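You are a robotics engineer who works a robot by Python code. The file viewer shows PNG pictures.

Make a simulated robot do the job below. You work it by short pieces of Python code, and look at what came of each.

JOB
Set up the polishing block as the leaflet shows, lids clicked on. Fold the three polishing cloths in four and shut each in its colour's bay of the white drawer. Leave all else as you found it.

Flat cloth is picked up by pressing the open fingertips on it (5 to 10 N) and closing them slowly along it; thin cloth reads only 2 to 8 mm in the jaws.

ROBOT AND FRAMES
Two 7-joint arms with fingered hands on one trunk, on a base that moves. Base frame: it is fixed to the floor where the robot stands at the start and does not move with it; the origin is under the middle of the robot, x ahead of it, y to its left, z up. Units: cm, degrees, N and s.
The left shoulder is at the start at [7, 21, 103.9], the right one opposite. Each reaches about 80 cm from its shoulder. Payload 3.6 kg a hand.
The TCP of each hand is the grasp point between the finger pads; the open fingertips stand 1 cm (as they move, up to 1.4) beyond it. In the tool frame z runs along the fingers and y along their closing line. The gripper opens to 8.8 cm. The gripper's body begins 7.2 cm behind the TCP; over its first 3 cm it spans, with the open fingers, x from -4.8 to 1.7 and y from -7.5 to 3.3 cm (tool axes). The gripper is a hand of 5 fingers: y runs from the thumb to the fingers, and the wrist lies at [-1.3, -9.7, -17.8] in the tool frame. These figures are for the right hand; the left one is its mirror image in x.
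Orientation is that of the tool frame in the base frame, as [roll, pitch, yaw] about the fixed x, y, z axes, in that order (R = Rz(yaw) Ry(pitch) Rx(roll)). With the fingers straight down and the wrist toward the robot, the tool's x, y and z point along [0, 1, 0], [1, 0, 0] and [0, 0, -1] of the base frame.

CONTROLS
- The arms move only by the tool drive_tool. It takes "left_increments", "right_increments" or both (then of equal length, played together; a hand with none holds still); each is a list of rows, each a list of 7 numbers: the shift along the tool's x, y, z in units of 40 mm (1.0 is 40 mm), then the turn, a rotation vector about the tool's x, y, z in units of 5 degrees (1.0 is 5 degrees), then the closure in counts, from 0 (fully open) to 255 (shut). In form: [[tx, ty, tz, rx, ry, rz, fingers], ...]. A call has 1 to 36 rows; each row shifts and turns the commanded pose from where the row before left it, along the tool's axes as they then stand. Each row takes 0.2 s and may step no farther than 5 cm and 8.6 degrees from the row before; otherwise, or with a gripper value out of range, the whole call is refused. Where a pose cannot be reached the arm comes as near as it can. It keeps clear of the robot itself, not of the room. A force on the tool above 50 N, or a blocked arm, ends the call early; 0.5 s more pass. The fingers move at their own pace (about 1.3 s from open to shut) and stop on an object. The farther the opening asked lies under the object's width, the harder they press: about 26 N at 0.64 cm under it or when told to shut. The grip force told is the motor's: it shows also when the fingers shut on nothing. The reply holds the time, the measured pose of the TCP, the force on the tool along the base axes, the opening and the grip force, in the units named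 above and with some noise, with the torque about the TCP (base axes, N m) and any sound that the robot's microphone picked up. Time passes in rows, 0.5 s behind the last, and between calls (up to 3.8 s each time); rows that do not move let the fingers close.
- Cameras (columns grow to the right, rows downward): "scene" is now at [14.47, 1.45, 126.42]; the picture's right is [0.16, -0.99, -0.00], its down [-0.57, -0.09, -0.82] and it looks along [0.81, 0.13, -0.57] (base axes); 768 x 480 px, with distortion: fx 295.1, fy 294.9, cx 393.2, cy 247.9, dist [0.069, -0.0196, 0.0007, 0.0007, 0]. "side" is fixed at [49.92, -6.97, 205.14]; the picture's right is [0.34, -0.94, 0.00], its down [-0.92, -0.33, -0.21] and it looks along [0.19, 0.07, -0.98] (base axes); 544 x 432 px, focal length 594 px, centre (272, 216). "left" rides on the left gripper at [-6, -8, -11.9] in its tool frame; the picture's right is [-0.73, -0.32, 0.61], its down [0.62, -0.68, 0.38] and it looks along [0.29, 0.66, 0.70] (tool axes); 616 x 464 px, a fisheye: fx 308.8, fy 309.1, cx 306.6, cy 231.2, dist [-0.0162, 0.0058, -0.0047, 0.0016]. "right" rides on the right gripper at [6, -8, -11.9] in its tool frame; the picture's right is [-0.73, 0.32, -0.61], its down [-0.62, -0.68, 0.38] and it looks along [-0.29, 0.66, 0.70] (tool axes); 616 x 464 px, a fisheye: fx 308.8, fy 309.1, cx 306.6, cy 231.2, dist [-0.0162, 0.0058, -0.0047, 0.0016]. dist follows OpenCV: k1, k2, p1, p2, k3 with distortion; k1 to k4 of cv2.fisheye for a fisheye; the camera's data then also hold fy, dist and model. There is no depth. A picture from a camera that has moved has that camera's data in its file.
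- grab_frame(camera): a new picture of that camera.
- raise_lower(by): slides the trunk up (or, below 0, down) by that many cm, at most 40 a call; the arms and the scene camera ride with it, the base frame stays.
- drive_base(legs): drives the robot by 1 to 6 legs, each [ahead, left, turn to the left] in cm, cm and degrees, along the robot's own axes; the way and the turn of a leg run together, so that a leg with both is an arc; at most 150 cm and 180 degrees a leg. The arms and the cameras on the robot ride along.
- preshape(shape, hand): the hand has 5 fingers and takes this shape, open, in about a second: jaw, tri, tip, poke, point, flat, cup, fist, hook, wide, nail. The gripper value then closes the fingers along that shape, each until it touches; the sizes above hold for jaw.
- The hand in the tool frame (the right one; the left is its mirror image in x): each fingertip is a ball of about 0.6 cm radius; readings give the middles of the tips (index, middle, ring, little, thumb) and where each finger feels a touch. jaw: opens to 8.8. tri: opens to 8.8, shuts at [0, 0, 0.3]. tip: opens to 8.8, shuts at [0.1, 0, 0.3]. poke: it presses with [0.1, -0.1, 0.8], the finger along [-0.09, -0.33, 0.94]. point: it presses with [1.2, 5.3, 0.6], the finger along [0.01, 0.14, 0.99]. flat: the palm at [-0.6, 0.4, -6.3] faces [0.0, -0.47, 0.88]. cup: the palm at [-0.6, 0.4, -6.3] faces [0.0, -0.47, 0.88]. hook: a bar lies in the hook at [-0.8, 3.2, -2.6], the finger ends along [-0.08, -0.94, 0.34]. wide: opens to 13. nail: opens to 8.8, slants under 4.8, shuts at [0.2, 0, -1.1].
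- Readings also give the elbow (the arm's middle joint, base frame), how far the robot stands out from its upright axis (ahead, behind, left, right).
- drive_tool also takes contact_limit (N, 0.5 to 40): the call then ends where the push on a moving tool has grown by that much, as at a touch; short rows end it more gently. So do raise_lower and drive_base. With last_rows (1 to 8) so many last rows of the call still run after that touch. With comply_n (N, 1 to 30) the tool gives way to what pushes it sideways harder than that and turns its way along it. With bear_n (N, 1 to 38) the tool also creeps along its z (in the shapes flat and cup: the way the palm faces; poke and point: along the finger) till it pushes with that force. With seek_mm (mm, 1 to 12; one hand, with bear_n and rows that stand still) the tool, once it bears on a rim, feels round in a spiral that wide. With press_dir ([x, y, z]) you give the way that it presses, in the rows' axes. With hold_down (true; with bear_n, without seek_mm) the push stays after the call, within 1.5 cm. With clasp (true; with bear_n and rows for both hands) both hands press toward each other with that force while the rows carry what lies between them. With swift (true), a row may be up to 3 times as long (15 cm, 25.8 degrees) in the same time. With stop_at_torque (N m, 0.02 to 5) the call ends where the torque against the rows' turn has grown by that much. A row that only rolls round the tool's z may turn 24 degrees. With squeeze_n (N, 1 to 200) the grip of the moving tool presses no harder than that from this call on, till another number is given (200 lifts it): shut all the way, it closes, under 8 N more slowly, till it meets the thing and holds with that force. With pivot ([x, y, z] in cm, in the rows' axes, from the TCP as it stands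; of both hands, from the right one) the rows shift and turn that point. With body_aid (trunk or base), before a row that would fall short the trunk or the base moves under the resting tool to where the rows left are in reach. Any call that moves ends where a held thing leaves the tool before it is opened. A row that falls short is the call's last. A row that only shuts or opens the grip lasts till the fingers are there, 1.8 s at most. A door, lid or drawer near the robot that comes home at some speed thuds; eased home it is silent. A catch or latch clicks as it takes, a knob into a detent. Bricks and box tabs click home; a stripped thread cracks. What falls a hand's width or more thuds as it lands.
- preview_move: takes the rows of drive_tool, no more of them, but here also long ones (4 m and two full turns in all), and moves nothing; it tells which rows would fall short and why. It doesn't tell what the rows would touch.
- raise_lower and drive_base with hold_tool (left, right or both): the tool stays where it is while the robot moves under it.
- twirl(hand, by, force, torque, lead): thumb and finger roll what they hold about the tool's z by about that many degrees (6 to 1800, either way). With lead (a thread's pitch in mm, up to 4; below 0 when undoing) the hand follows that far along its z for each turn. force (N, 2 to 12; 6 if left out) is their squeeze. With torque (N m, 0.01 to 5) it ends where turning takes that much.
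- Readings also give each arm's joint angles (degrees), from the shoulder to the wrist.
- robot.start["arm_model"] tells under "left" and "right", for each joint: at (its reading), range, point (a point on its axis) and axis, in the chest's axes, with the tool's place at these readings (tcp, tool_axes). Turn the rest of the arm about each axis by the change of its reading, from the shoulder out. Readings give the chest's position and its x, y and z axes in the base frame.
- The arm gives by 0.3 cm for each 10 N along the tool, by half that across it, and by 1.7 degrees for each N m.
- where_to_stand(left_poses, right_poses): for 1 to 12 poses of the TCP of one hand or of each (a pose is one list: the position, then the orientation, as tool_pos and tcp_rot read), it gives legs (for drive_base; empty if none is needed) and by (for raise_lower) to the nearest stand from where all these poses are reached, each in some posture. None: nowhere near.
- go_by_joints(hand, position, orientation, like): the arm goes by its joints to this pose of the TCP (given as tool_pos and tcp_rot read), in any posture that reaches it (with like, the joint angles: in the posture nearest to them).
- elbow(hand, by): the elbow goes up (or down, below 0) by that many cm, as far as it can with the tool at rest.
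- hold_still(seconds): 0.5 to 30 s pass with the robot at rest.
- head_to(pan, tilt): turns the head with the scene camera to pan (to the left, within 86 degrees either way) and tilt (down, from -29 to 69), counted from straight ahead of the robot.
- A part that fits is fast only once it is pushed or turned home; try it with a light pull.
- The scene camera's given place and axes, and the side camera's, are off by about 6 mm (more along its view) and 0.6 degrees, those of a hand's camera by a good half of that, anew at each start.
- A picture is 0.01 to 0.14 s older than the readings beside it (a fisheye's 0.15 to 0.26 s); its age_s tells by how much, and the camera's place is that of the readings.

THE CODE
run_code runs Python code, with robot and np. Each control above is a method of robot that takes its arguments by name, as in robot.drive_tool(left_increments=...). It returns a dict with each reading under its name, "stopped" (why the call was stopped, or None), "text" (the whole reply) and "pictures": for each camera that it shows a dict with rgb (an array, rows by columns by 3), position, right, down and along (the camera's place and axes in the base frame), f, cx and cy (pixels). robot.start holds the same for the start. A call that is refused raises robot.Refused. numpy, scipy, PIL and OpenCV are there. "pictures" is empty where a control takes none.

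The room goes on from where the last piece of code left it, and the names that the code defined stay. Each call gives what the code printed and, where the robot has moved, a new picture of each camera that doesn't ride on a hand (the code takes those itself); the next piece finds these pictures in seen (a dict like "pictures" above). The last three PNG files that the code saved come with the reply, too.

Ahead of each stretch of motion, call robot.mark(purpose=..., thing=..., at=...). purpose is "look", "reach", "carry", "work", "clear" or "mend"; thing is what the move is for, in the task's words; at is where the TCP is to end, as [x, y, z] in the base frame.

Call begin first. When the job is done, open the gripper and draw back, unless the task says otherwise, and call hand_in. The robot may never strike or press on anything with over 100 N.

Request:
begin()

```text
The code runs in /workdir/runs/start0.
time: 0.0
left_tool_pos: [44.3, 15.8, 99.27]
left_tcp_rot: [-179.8, 0.0, 90.1]
left_ft_force: [-0.1, 0.5, -0.6]
left_ft_torque: [0.03, -0.04, 0.0]
left_grip_width: 8.76
left_grip_force: 0.1
left_shape: jaw
left_fingertips: [[-0.36, 4.85, 0.18], [0.98, 4.96, 0.27], [2.28, 5.03, -0.04], [3.55, 4.76, -1.59], [-0.02, -5.0, 0.16]]
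left_joint angles: [126.3, 54.3, -101.7, 129.9, 81.7, -80.9, 76.4]
left_elbow: [23.62, 44.24, 115.62]
right_tool_pos: [47.07, -20.88, 104.22]
right_tcp_rot: [-179.9, 0.0, 89.9]
right_ft_force: [0.4, 0.2, -0.1]
right_ft_torque: [0.01, 0.02, 0.0]
right_grip_width: 8.76
right_grip_force: 0.1
right_shape: jaw
right_fingertips: [[0.56, 4.93, 0.2], [-0.95, 5.03, 0.32], [-2.29, 5.02, 0.02], [-3.66, 4.8, -1.58], [0.0, -4.99, 0.07]]
right_joint angles: [132.5, 58.7, -103.5, 119.6, 88.0, -80.9, 60.7]
right_elbow: [21.17, -45.69, 115.7]
trunk travel left (down, up): [-57.5, 36.5]
robot x, y, heading: [0.03, 0.06, 0.1]
stands out: [53.4, 26.7, 50.9, 52.6]
chest position: [0.23, 0.03, 103.87]
chest axes: [[1.0, 0.0, -0.0023], [0.0, 1.0, 0.0001], [0.0023, -0.0001, 1.0]]
head pan, tilt: [9.1, 34.9]
at 0 s; pictures: scene, side
```

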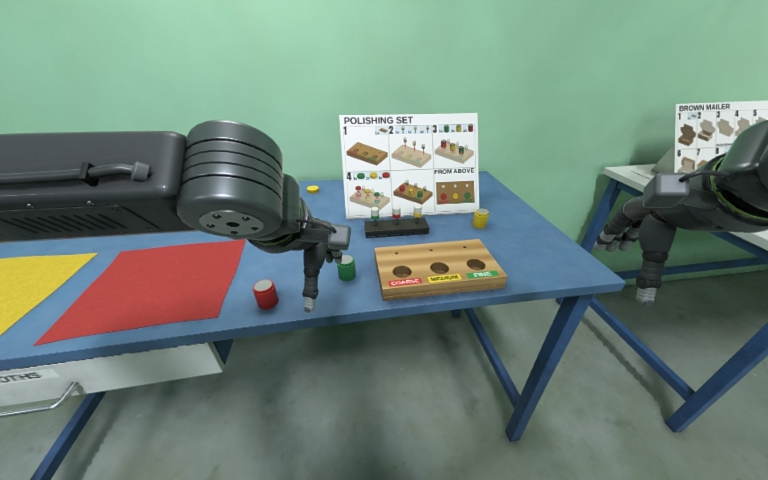

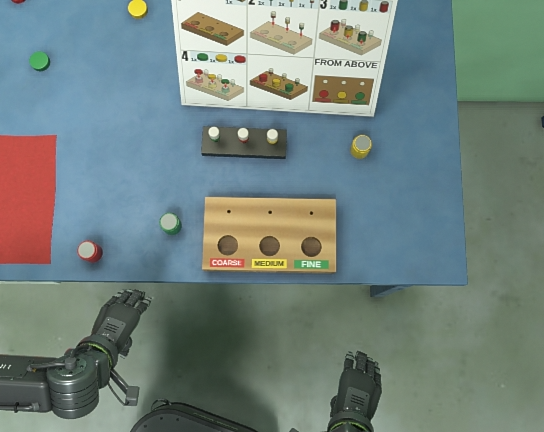

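```python
from PIL import Image
import cv2, os, json
print(robot.start.keys())
print(robot.start['pictures'].keys())
for k,p in robot.start['pictures'].items():
    print(k,{a:(b if a!='rgb' else b.shape) for a,b in p.items()})
print(robot.start['arm_model'])
def crop(p,box,scale,name):
    im=Image.fromarray(p['rgb'] if isinstance(p,dict) else p)
    im=im.crop(box); im=im.resize((int(im.width*scale),int(im.height*scale)),Image.LANCZOS); im.save(name)
S=robot.start['pictures']
crop(S['scene'],(330,105,510,310),5,'a.png')
crop(S['side'],(160,0,410,170),5,'b.png')
print(os.getcwd())
```

```text
dict_keys(['stopped', 'text', 'time', 'left_tool_pos', 'left_tcp_rot', 'left_ft_force', 'left_ft_torque', 'left_grip_width', 'left_grip_force', 'left_shape', 'left_fingertips', 'left_joint angles', 'left_elbow', 'right_tool_pos', 'right_tcp_rot', 'right_ft_force', 'right_ft_torque', 'right_grip_width', 'right_grip_force', 'right_shape', 'right_fingertips', 'right_joint angles', 'right_elbow', 'trunk travel left (down, up)', 'robot x, y, heading', 'stands out', 'chest position', 'chest axes', 'head pan, tilt', 'pictures', 'arm_model'])
dict_keys(['scene', 'right', 'left', 'side'])
scene {'position': array([ 14.47,   1.45, 126.42]), 'right': array([ 1.579e-01, -9.875e-01, -5.000e-04]), 'down': array([-0.5668, -0.0902, -0.8189]), 'along': array([ 0.8086,  0.1296, -0.5739]), 'f': 295.1, 'cx': 393.2, 'cy': 247.9, 'fy': 294.9, 'dist': array([ 0.069 , -0.0196,  0.0007,  0.0007,  0.    ]), 'model': 'radial', 'age_s': 0.049, 'rgb': (480, 768, 3)}
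right {'position': array([ 39.18, -14.88, 115.96]), 'right': array([ 0.3246, -0.7261,  0.606 ]), 'down': array([-0.6821, -0.6237, -0.382 ]), 'along': array([ 0.6554, -0.2893, -0.6977]), 'f': 308.8, 'cx': 306.6, 'cy': 231.2, 'fy': 309.1, 'dist': array([-0.0162,  0.0058, -0.0047,  0.0016]), 'model': 'fisheye', 'age_s': 0.212, 'rgb': (464, 616, 3)}
left {'position': array([ 36.32,   9.82, 111.15]), 'right': array([-0.3227, -0.7262, -0.607 ]), 'down': array([-0.6825,  0.6229, -0.3824]), 'along': array([ 0.6558,  0.2908, -0.6967]), 'f': 308.8, 'cx': 306.6, 'cy': 231.2, 'fy': 309.1, 'dist': array([-0.0162,  0.0058, -0.0047,  0.0016]), 'model': 'fisheye', 'age_s': 0.219, 'rgb': (464, 616, 3)}
side {'position': array([ 49.92,  -6.97, 205.14]), 'right': array([ 0.3379, -0.9412,  0.    ]), 'down': array([-0.9211, -0.3307, -0.2054]), 'along': array([ 0.1933,  0.0694, -0.9787]), 'f': 593.5, 'cx': 272.0, 'cy': 216.0, 'age_s': 0.047, 'rgb': (432, 544, 3)}
{'left': {'at': [126.29, 54.29, -101.72, 129.92, 81.67, -80.9, 76.37], 'range': [[-66.0, 170.0], [-23.0, 147.0], [-147.0, 147.0], [2.0, 144.0], [-164.0, 164.0], [-81.0, 81.0], [-172.0, 172.0]], 'point': [[6.76, 14.25, 0.03], [6.76, 21.04, 0.03], [11.08, 28.52, 3.22], [23.38, 44.29, 11.55], [28.48, 36.1, 13.04], [34.06, 17.1, 13.33], [37.38, 17.1, 8.94]], 'axis': [[0.0, -1.0, 0.0001], [-0.5938, 0.0001, 0.8046], [-0.4696, -0.812, -0.3465], [0.4487, 0.1184, -0.8858], [-0.2818, 0.9594, -0.0145], [-0.7741, -0.2363, -0.5873], [-0.6043, -0.0006, 0.7967]], 'slides': [False, False, False, False, False, False, False], 'tcp': [43.8, 15.85, -4.43], 'tool_axes': [[-0.0008, 1.0, 0.0001], [1.0, 0.0008, 0.0031], [0.0031, 0.0001, -1.0]]}, 'right': {'at': [132.46, 58.7, -103.51, 119.55, 88.04, -80.91, 60.7], 'range': [[-66.0, 170.0], [-23.0, 147.0], [-147.0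, 147.0], [2.0, 144.0], [-164.0, 164.0], [-81.0, 81.0], [-172.0, 172.0]], 'point': [[6.76, -14.22, 0.03], [6.76, -21.02, 0.03], [10.28, -28.88, 3.27], [20.73, -45.76, 11.96], [27.29, -39.17, 14.96], [36.81, -22.12, 18.24], [40.14, -22.13, 13.86]], 'axis': [[0.0, -1.0, 0.0001], [0.6768, -0.0001, -0.7361], [0.3825, -0.8544, 0.3518], [-0.5111, 0.1215, 0.8509], [0.4809, 0.8609, 0.166], [0.6944, -0.4896, 0.5273], [0.6045, -0.0005, -0.7966]], 'slides': [False, False, False, False, False, False, False], 'tcp': [46.56, -20.87, 0.49], 'tool_axes': [[0.0005, 1.0, -0.0003], [1.0, -0.0005, 0.0033], [0.0033, -0.0003, -1.0]]}}
/workdir/runs/start0
at 0 s; pictures: a.png, b.png
```

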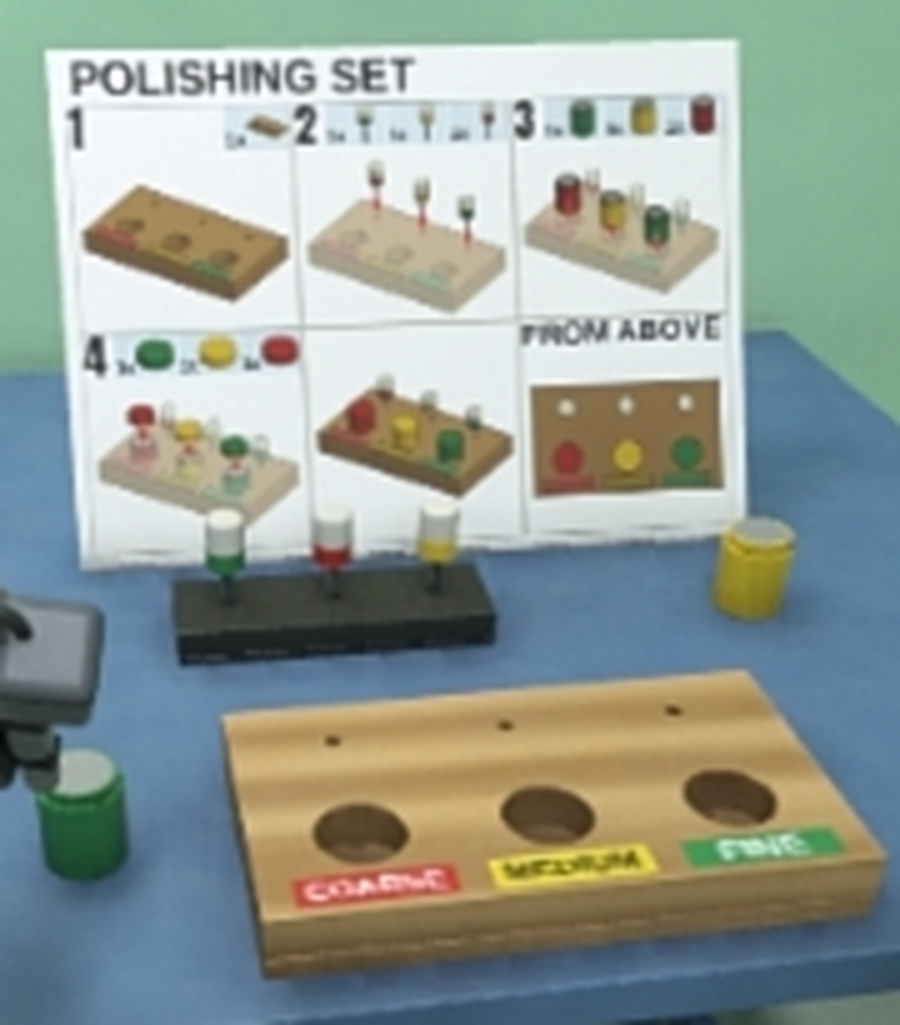

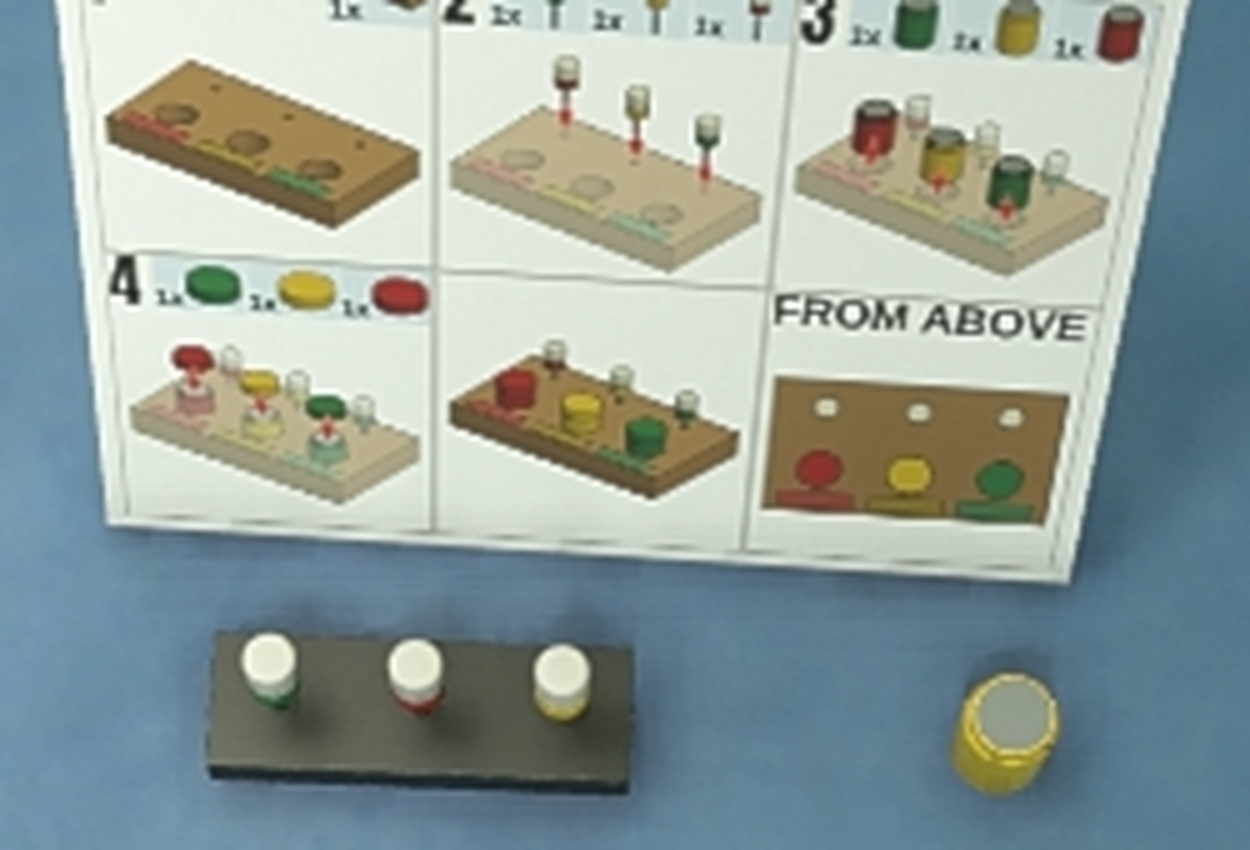

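```python
crop(S['left'],(0,0,616,464),2,'a.png')
crop(S['right'],(0,0,616,464),2,'b.png')
crop(S['scene'],(0,0,768,480),2,'c.png')
```

```text
at 0 s; pictures: a.png, b.png, c.png
```

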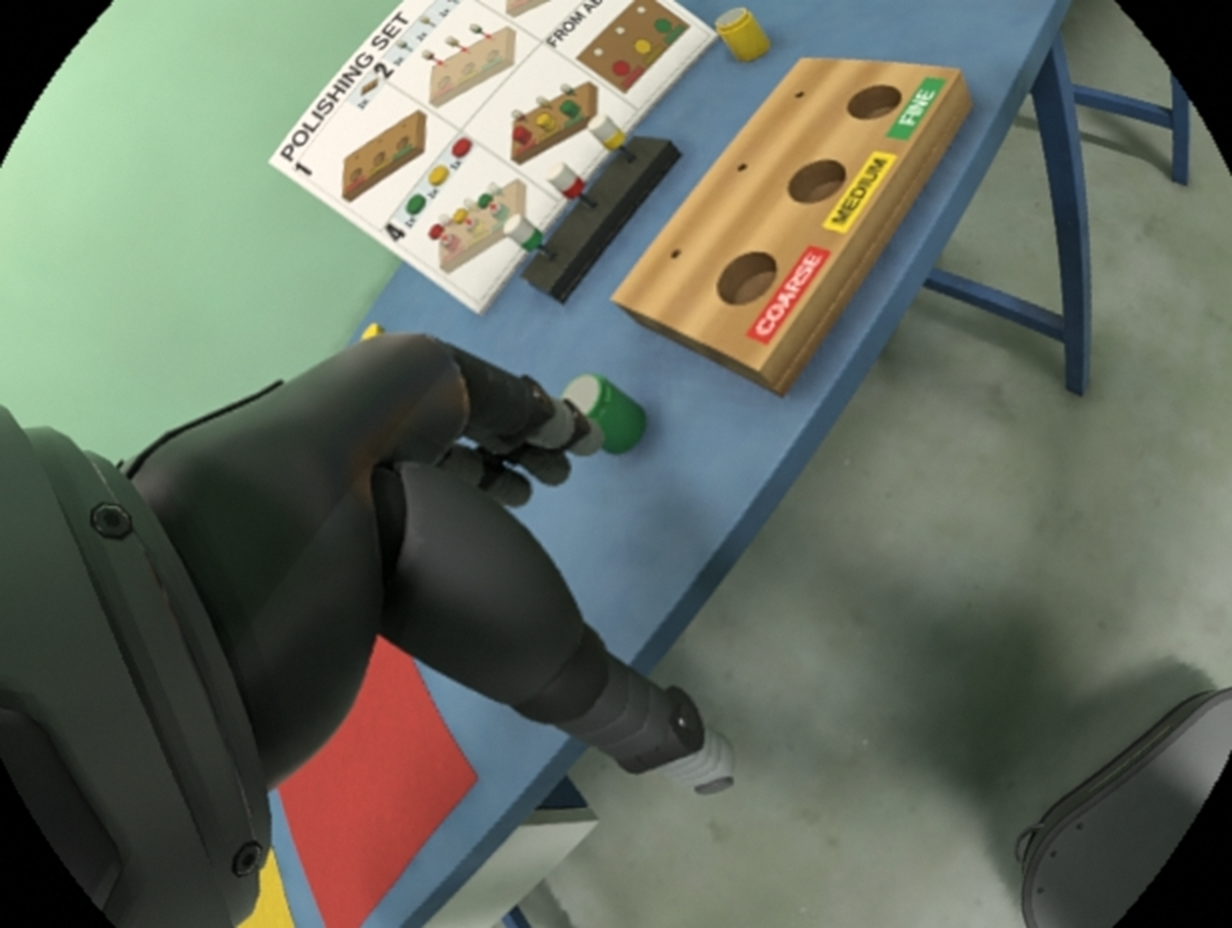

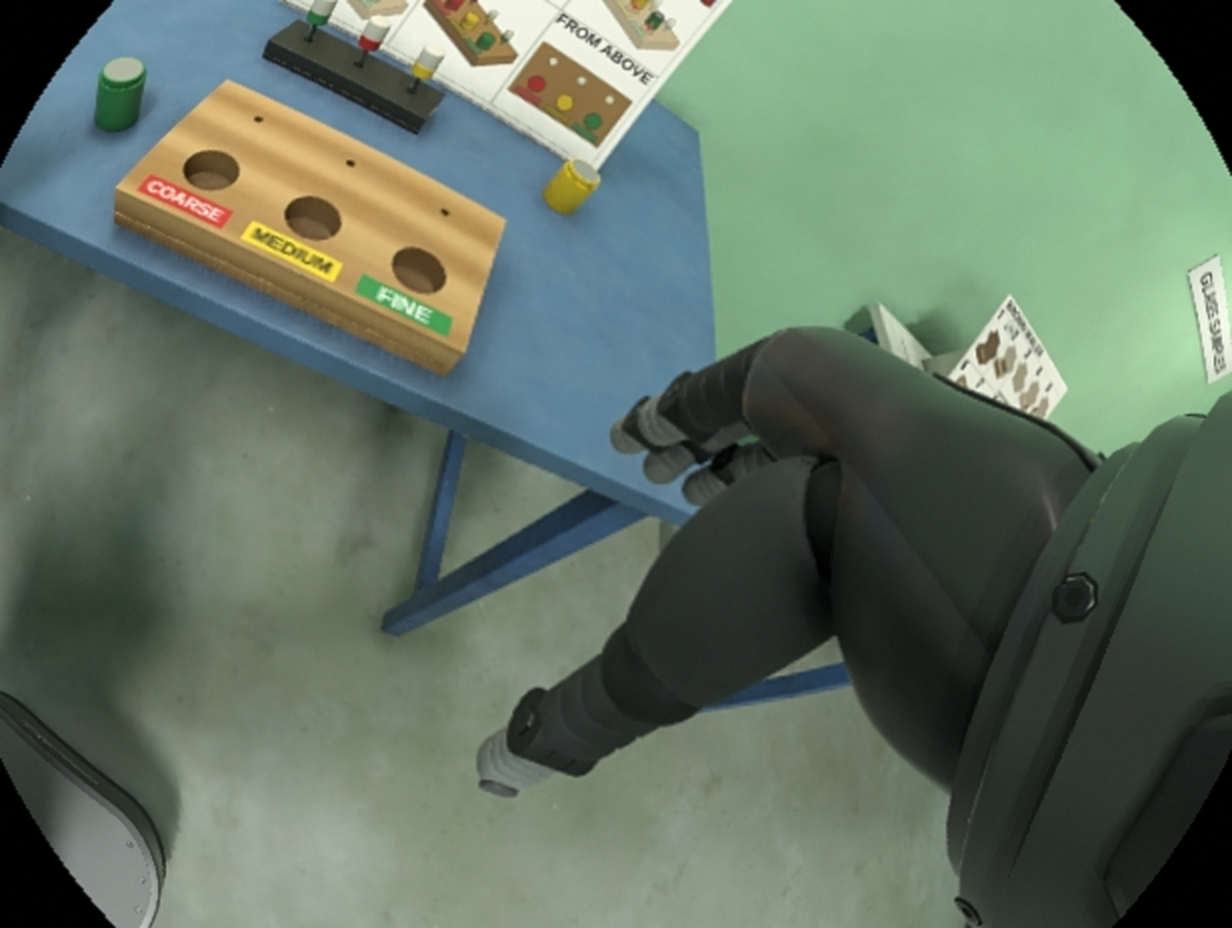

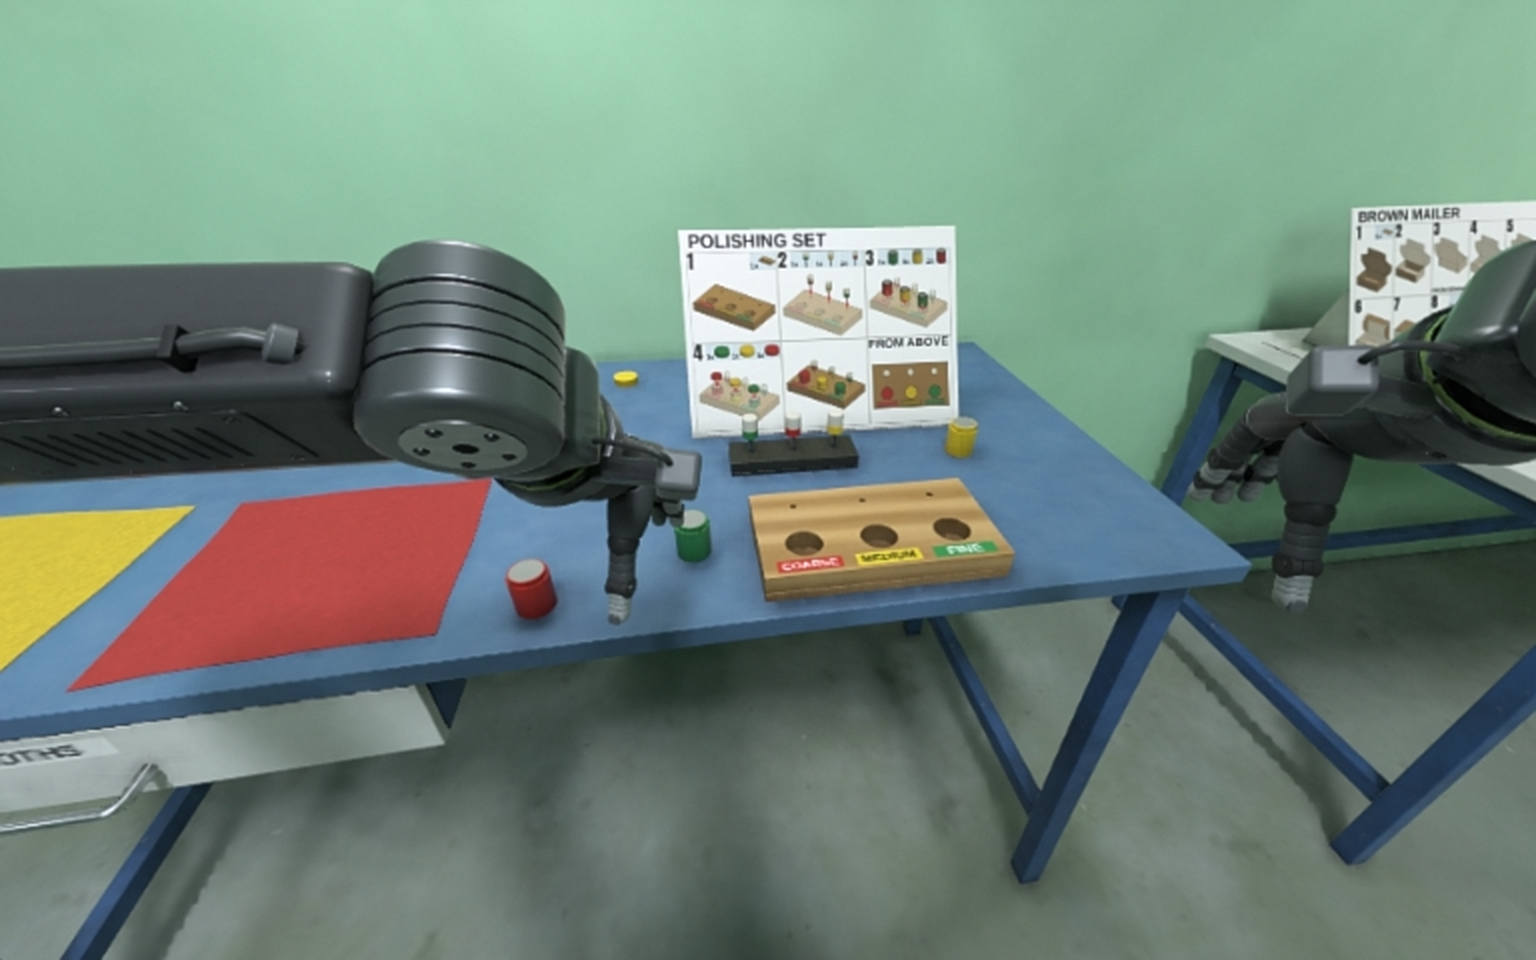

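```python
from scipy.spatial.transform import Rotation as Rot
from scipy.optimize import least_squares
from PIL import ImageDraw
np.set_printoptions(precision=2,suppress=True,linewidth=160)
def camR(p):
    R=np.array([p['right'],p['down'],p['along']],float).T
    u,s,vt=np.linalg.svd(R); return u@vt
def proj(p,X):
    X=np.atleast_2d(np.array(X,float)); c=(X-np.array(p['position']))@camR(p)
    fx=p['f']; fy=p.get('fy',fx); m=p.get('model')
    if m=='fisheye':
        r=np.hypot(c[:,0],c[:,1]); th=np.arctan2(r,c[:,2]); k=p['dist']
        td=th*(1+k[0]*th**2+k[1]*th**4+k[2]*th**6+k[3]*th**8)
        x=c[:,0]/np.maximum(r,1e-9)*td; y=c[:,1]/np.maximum(r,1e-9)*td
    else:
        x=c[:,0]/c[:,2]; y=c[:,1]/c[:,2]
        if m=='radial':
            k1,k2,p1,p2,k3=p['dist']; r2=x*x+y*y; q=1+k1*r2+k2*r2**2+k3*r2**3
            x,y=x*q+2*p1*x*y+p2*(r2+2*x*x), y*q+p1*(r2+2*y*y)+2*p2*x*y
    return np.stack([fx*x+p['cx'],fy*y+p['cy']],1)
def ray(p,uv):
    uv=np.atleast_2d(np.array(uv,float)); fx=p['f']; fy=p.get('fy',fx); m=p.get('model')
    x=(uv[:,0]-p['cx'])/fx; y=(uv[:,1]-p['cy'])/fy
    if m=='fisheye':
        td=np.hypot(x,y); th=td.copy(); k=p['dist']
        for i in range(20): th=td/(1+k[0]*th**2+k[1]*th**4+k[2]*th**6+k[3]*th**8)
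        s=np.sin(th)/np.maximum(td,1e-9); d=np.stack([x*s,y*s,np.cos(th)],1)
    else:
        if m=='radial':
            k1,k2,p1,p2,k3=p['dist']; x0,y0=x.copy(),y.copy()
            for i in range(40):
                r2=x*x+y*y; q=1+k1*r2+k2*r2**2+k3*r2**3
                x,y=(x0-2*p1*x*y-p2*(r2+2*x*x))/q,(y0-p1*(r2+2*y*y)-2*p2*x*y)/q
        d=np.stack([x,y,np.ones_like(x)],1); d/=np.linalg.norm(d,axis=1)[:,None]
    return d@camR(p).T
def onz(p,uv,z):
    d=ray(p,uv); o=np.array(p['position']); t=(z-o[2])/d[:,2]; r=o+d*t[:,None]
    return r[0] if np.ndim(uv)==1 else r
def tri(obs):
    A=np.zeros((3,3)); b=np.zeros(3)
    for p,uv in obs:
        d=ray(p,uv)[0]; M=np.eye(3)-np.outer(d,d); A+=M; b+=M@np.array(p['position'])
    X=np.linalg.solve(A,b)
    return X,[ (proj(p,X)[0]-np.array(uv)).round(1) for p,uv in obs]
def gcrop(p,box,scale,name,step=10,pts=None):
    im=Image.fromarray(p['rgb'] if isinstance(p,dict) else p).crop(box)
    im=im.resize((int(im.width*scale),int(im.height*scale)),Image.BICUBIC); d=ImageDraw.Draw(im)
    if step:
        for u in range((box[0]//step+1)*step,box[2],step):
            X=(u-box[0]+.5)*scale; d.line([X,0,X,8],fill=(255,0,255)); d.text((X+2,8),str(u),fill=(255,0,255))
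        for v in range((box[1]//step+1)*step,box[3],step):
            Y=(v-box[1]+.5)*scale; d.line([0,Y,8,Y],fill=(255,0,255)); d.text((10,Y-5),str(v),fill=(255,0,255))
    if pts is not None:
        for u,v in np.atleast_2d(pts):
            X=(u-box[0]+.5)*scale;Y=(v-box[1]+.5)*scale; d.ellipse([X-1.5,Y-1.5,X+1.5,Y+1.5],fill=(0,255,255))
    im.save(name)
def blob(p,uv,r=4,dark=True):
    g=p['rgb'].astype(float).mean(2); u,v=int(round(uv[0])),int(round(uv[1]))
    w=g[v-r:v+r+1,u-r:u+r+1]; 
    if dark: w=-w
    bg=np.median(w); w=np.maximum(w-bg-0.3*(w.max()-bg),0)
    yy,xx=np.mgrid[v-r:v+r+1,u-r:u+r+1]
    return np.array([(w*xx).sum()/w.sum(),(w*yy).sum()/w.sum()])
H0={'scene':[(396.5,253),(431,250),(464.5,247)],'side':[(229,211.5),(270,212.5),(311,213)],'left':[(337.5,127),(371,83.5),(399.5,47)],'right':[(129,59.5),(175,81.5),(222,106)]}
for k in H0: H0[k]=[blob(S[k],uv) for uv in H0[k]]; print(k,H0[k])
for i in range(3):
    print(tri([(S[k],H0[k][i]) for k in H0]))
    print('  hands',tri([(S[k],H0[k][i]) for k in ['left','right']]))
```

```text
scene [array([396.02, 252.64]), array([430.64, 249.61]), array([464.17, 246.69])]
side [array([228.34, 211.04]), array([269.71, 211.86]), array([310.97, 212.7 ])]
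left [array([337.18, 126.59]), array([370.59,  83.26]), array([399.48,  47.01])]
right [array([128.77,  59.17]), array([174.71,  81.11]), array([221.99, 105.71])]
(array([71.33,  9.99, 85.27]), [array([-0.5, -1.8]), array([1.4, 1.5]), array([0.4, 4.3]), array([ 1.9, -0.7])])
  hands (array([70.44,  9.56, 86.16]), [array([1.8, 1.2]), array([ 0.9, -1.7])])
(array([73.99,  1.91, 85.29]), [array([-0.5, -2.1]), array([1.2, 1.8]), array([0.4, 4. ]), array([ 1.8, -0.3])])
  hands (array([73.05,  1.71, 86.19]), [array([1.5, 1. ]), array([ 0.8, -1.6])])
(array([76.69, -6.14, 85.24]), [array([-0.5, -2.3]), array([1.1, 1.8]), array([0.5, 3.7]), array([ 1.5, -0.1])])
  hands (array([75.76, -6.15, 86.12]), [array([1.4, 1. ]), array([ 0.8, -1.5])])
at 0 s; pictures: none, as the robot has not moved
```

```python
def grab(cam,n=1):
    ps=[robot.grab_frame(camera=cam)['pictures'][cam] for i in range(n)]
    p=dict(ps[-1]); 
    if n>1:
        p['rgb']=np.mean([q['rgb'].astype(float) for q in ps],0).round().astype(np.uint8)
        for k in ['position','right','down','along']: p[k]=np.mean([q[k] for q in ps],0)
    p['cam']=cam
    return p
r=robot.grab_frame(camera='left'); print(r.keys()); print(r['text'])
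P0={k:grab(k,3) for k in ['scene','side','left','right']}
for k in P0: print(k,P0[k]['position'],S[k]['position'],P0[k]['along'],S[k]['along'])
gcrop(P0['side'],(150,100,390,290),5,'a.png')
gcrop(P0['scene'],(330,190,520,310),7,'b.png')
gcrop(P0['left'],(230,0,500,240),5,'c.png')
```

```text
dict_keys(['stopped', 'text', 'taken', 'pictures'])
taken
scene [ 14.47   1.45 126.42] [ 14.47   1.45 126.42] [ 0.81  0.13 -0.57] [ 0.81  0.13 -0.57]
side [ 49.92  -6.97 205.14] [ 49.92  -6.97 205.14] [ 0.19  0.07 -0.98] [ 0.19  0.07 -0.98]
left [ 36.32   9.82 111.15] [ 36.32   9.82 111.15] [ 0.66  0.29 -0.7 ] [ 0.66  0.29 -0.7 ]
right [ 39.18 -14.88 115.96] [ 39.18 -14.88 115.96] [ 0.66 -0.29 -0.7 ] [ 0.66 -0.29 -0.7 ]
at 0 s; pictures: a.png, b.png, c.png
```

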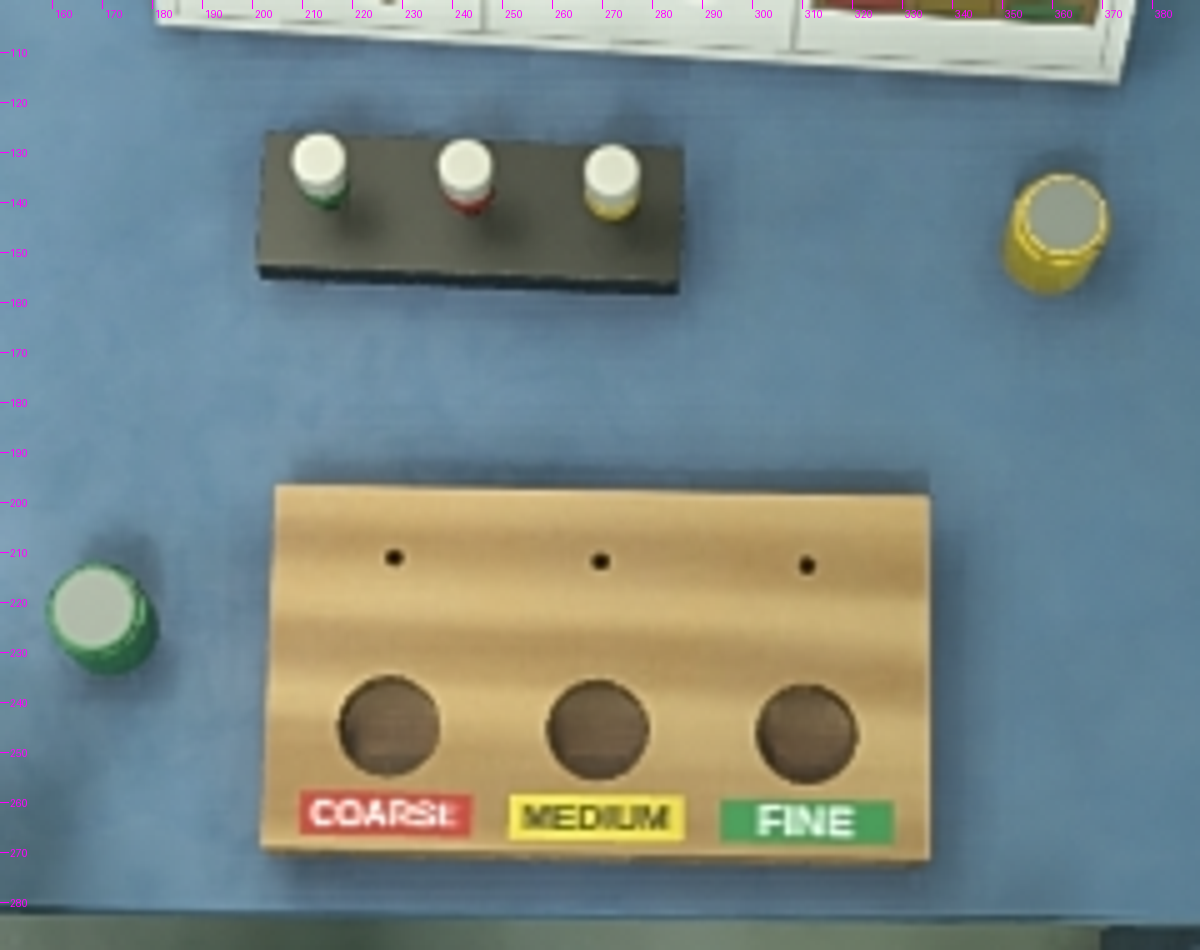

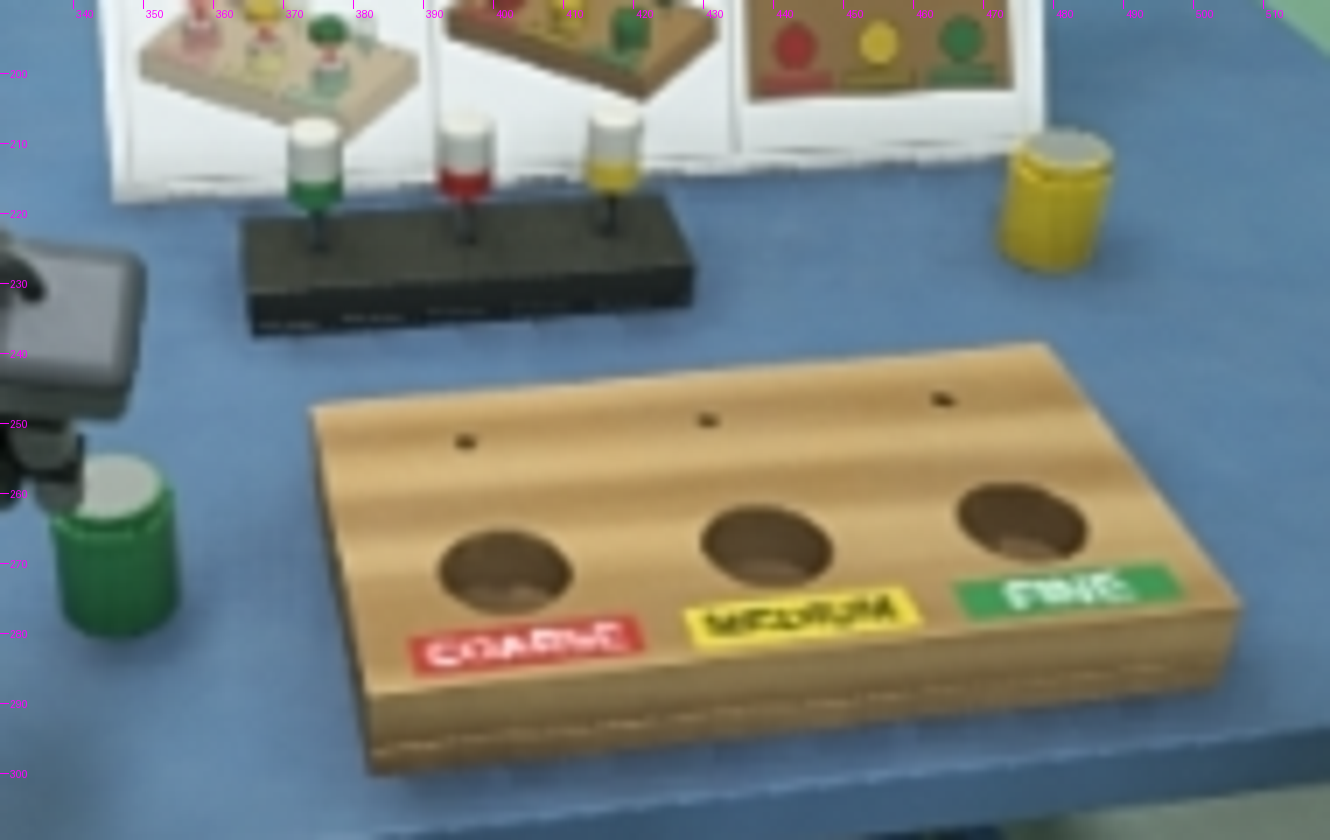

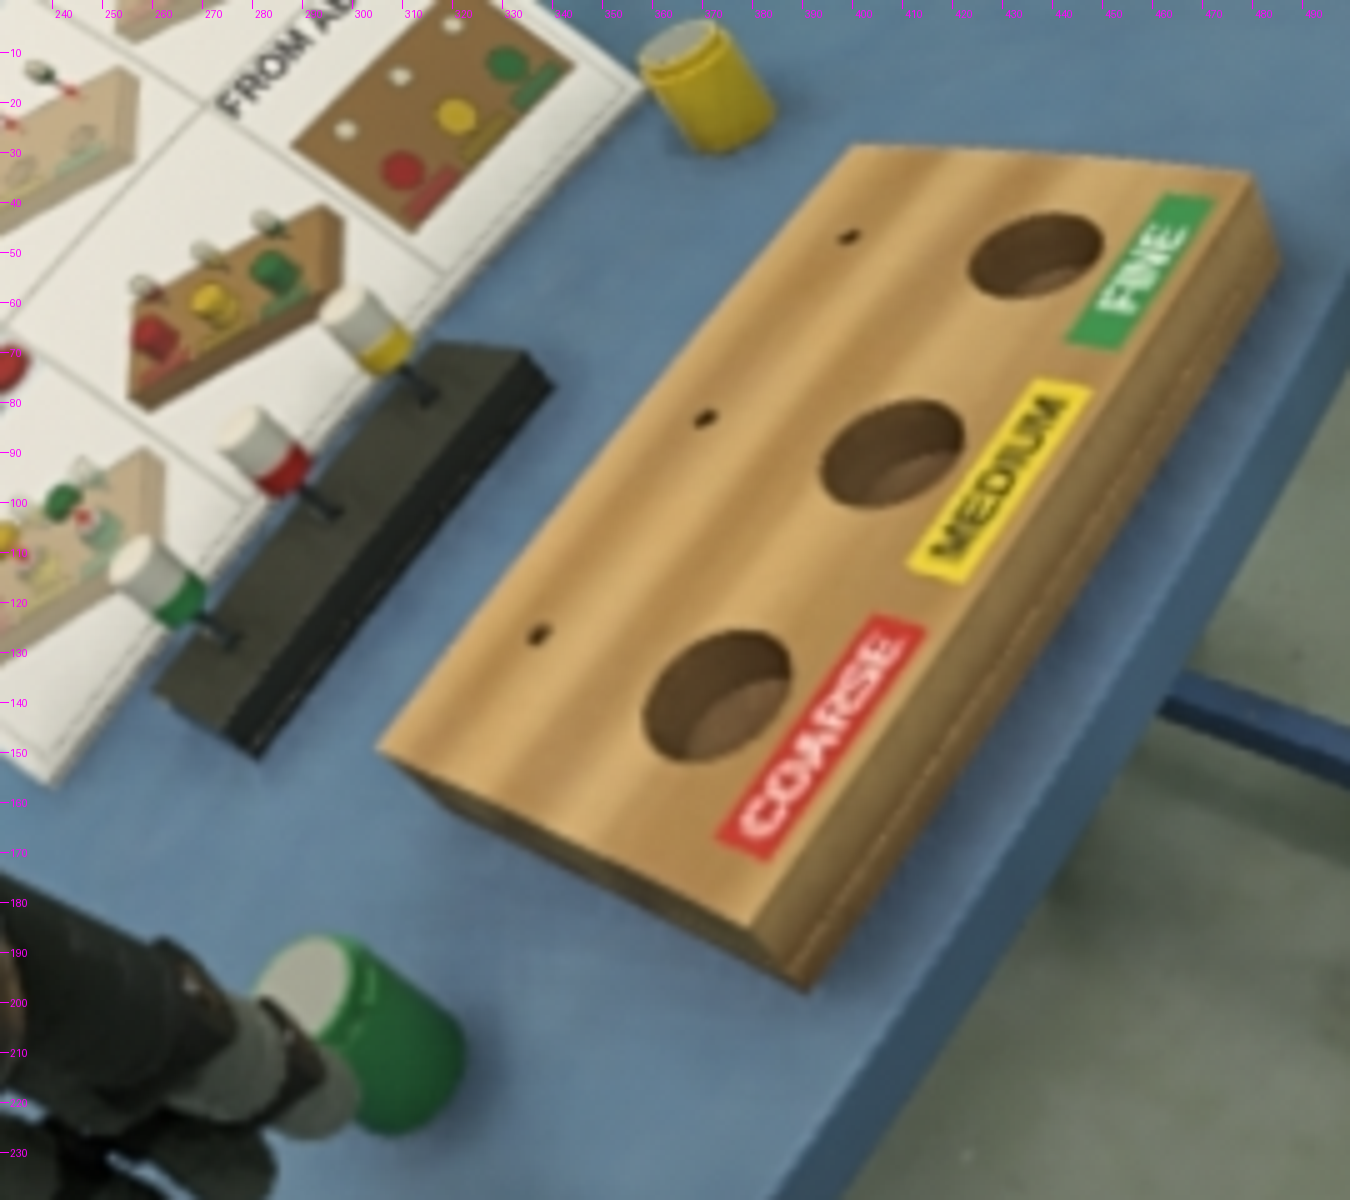

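```python
gcrop(P0['right'],(30,0,370,200),4,'a.png')
gcrop(P0['side'],(0,0,200,300),4,'b.png',step=20)
gcrop(P0['scene'],(200,100,660,460),3,'c.png',step=20)
```

```text
at 0 s; pictures: a.png, b.png, c.png
```

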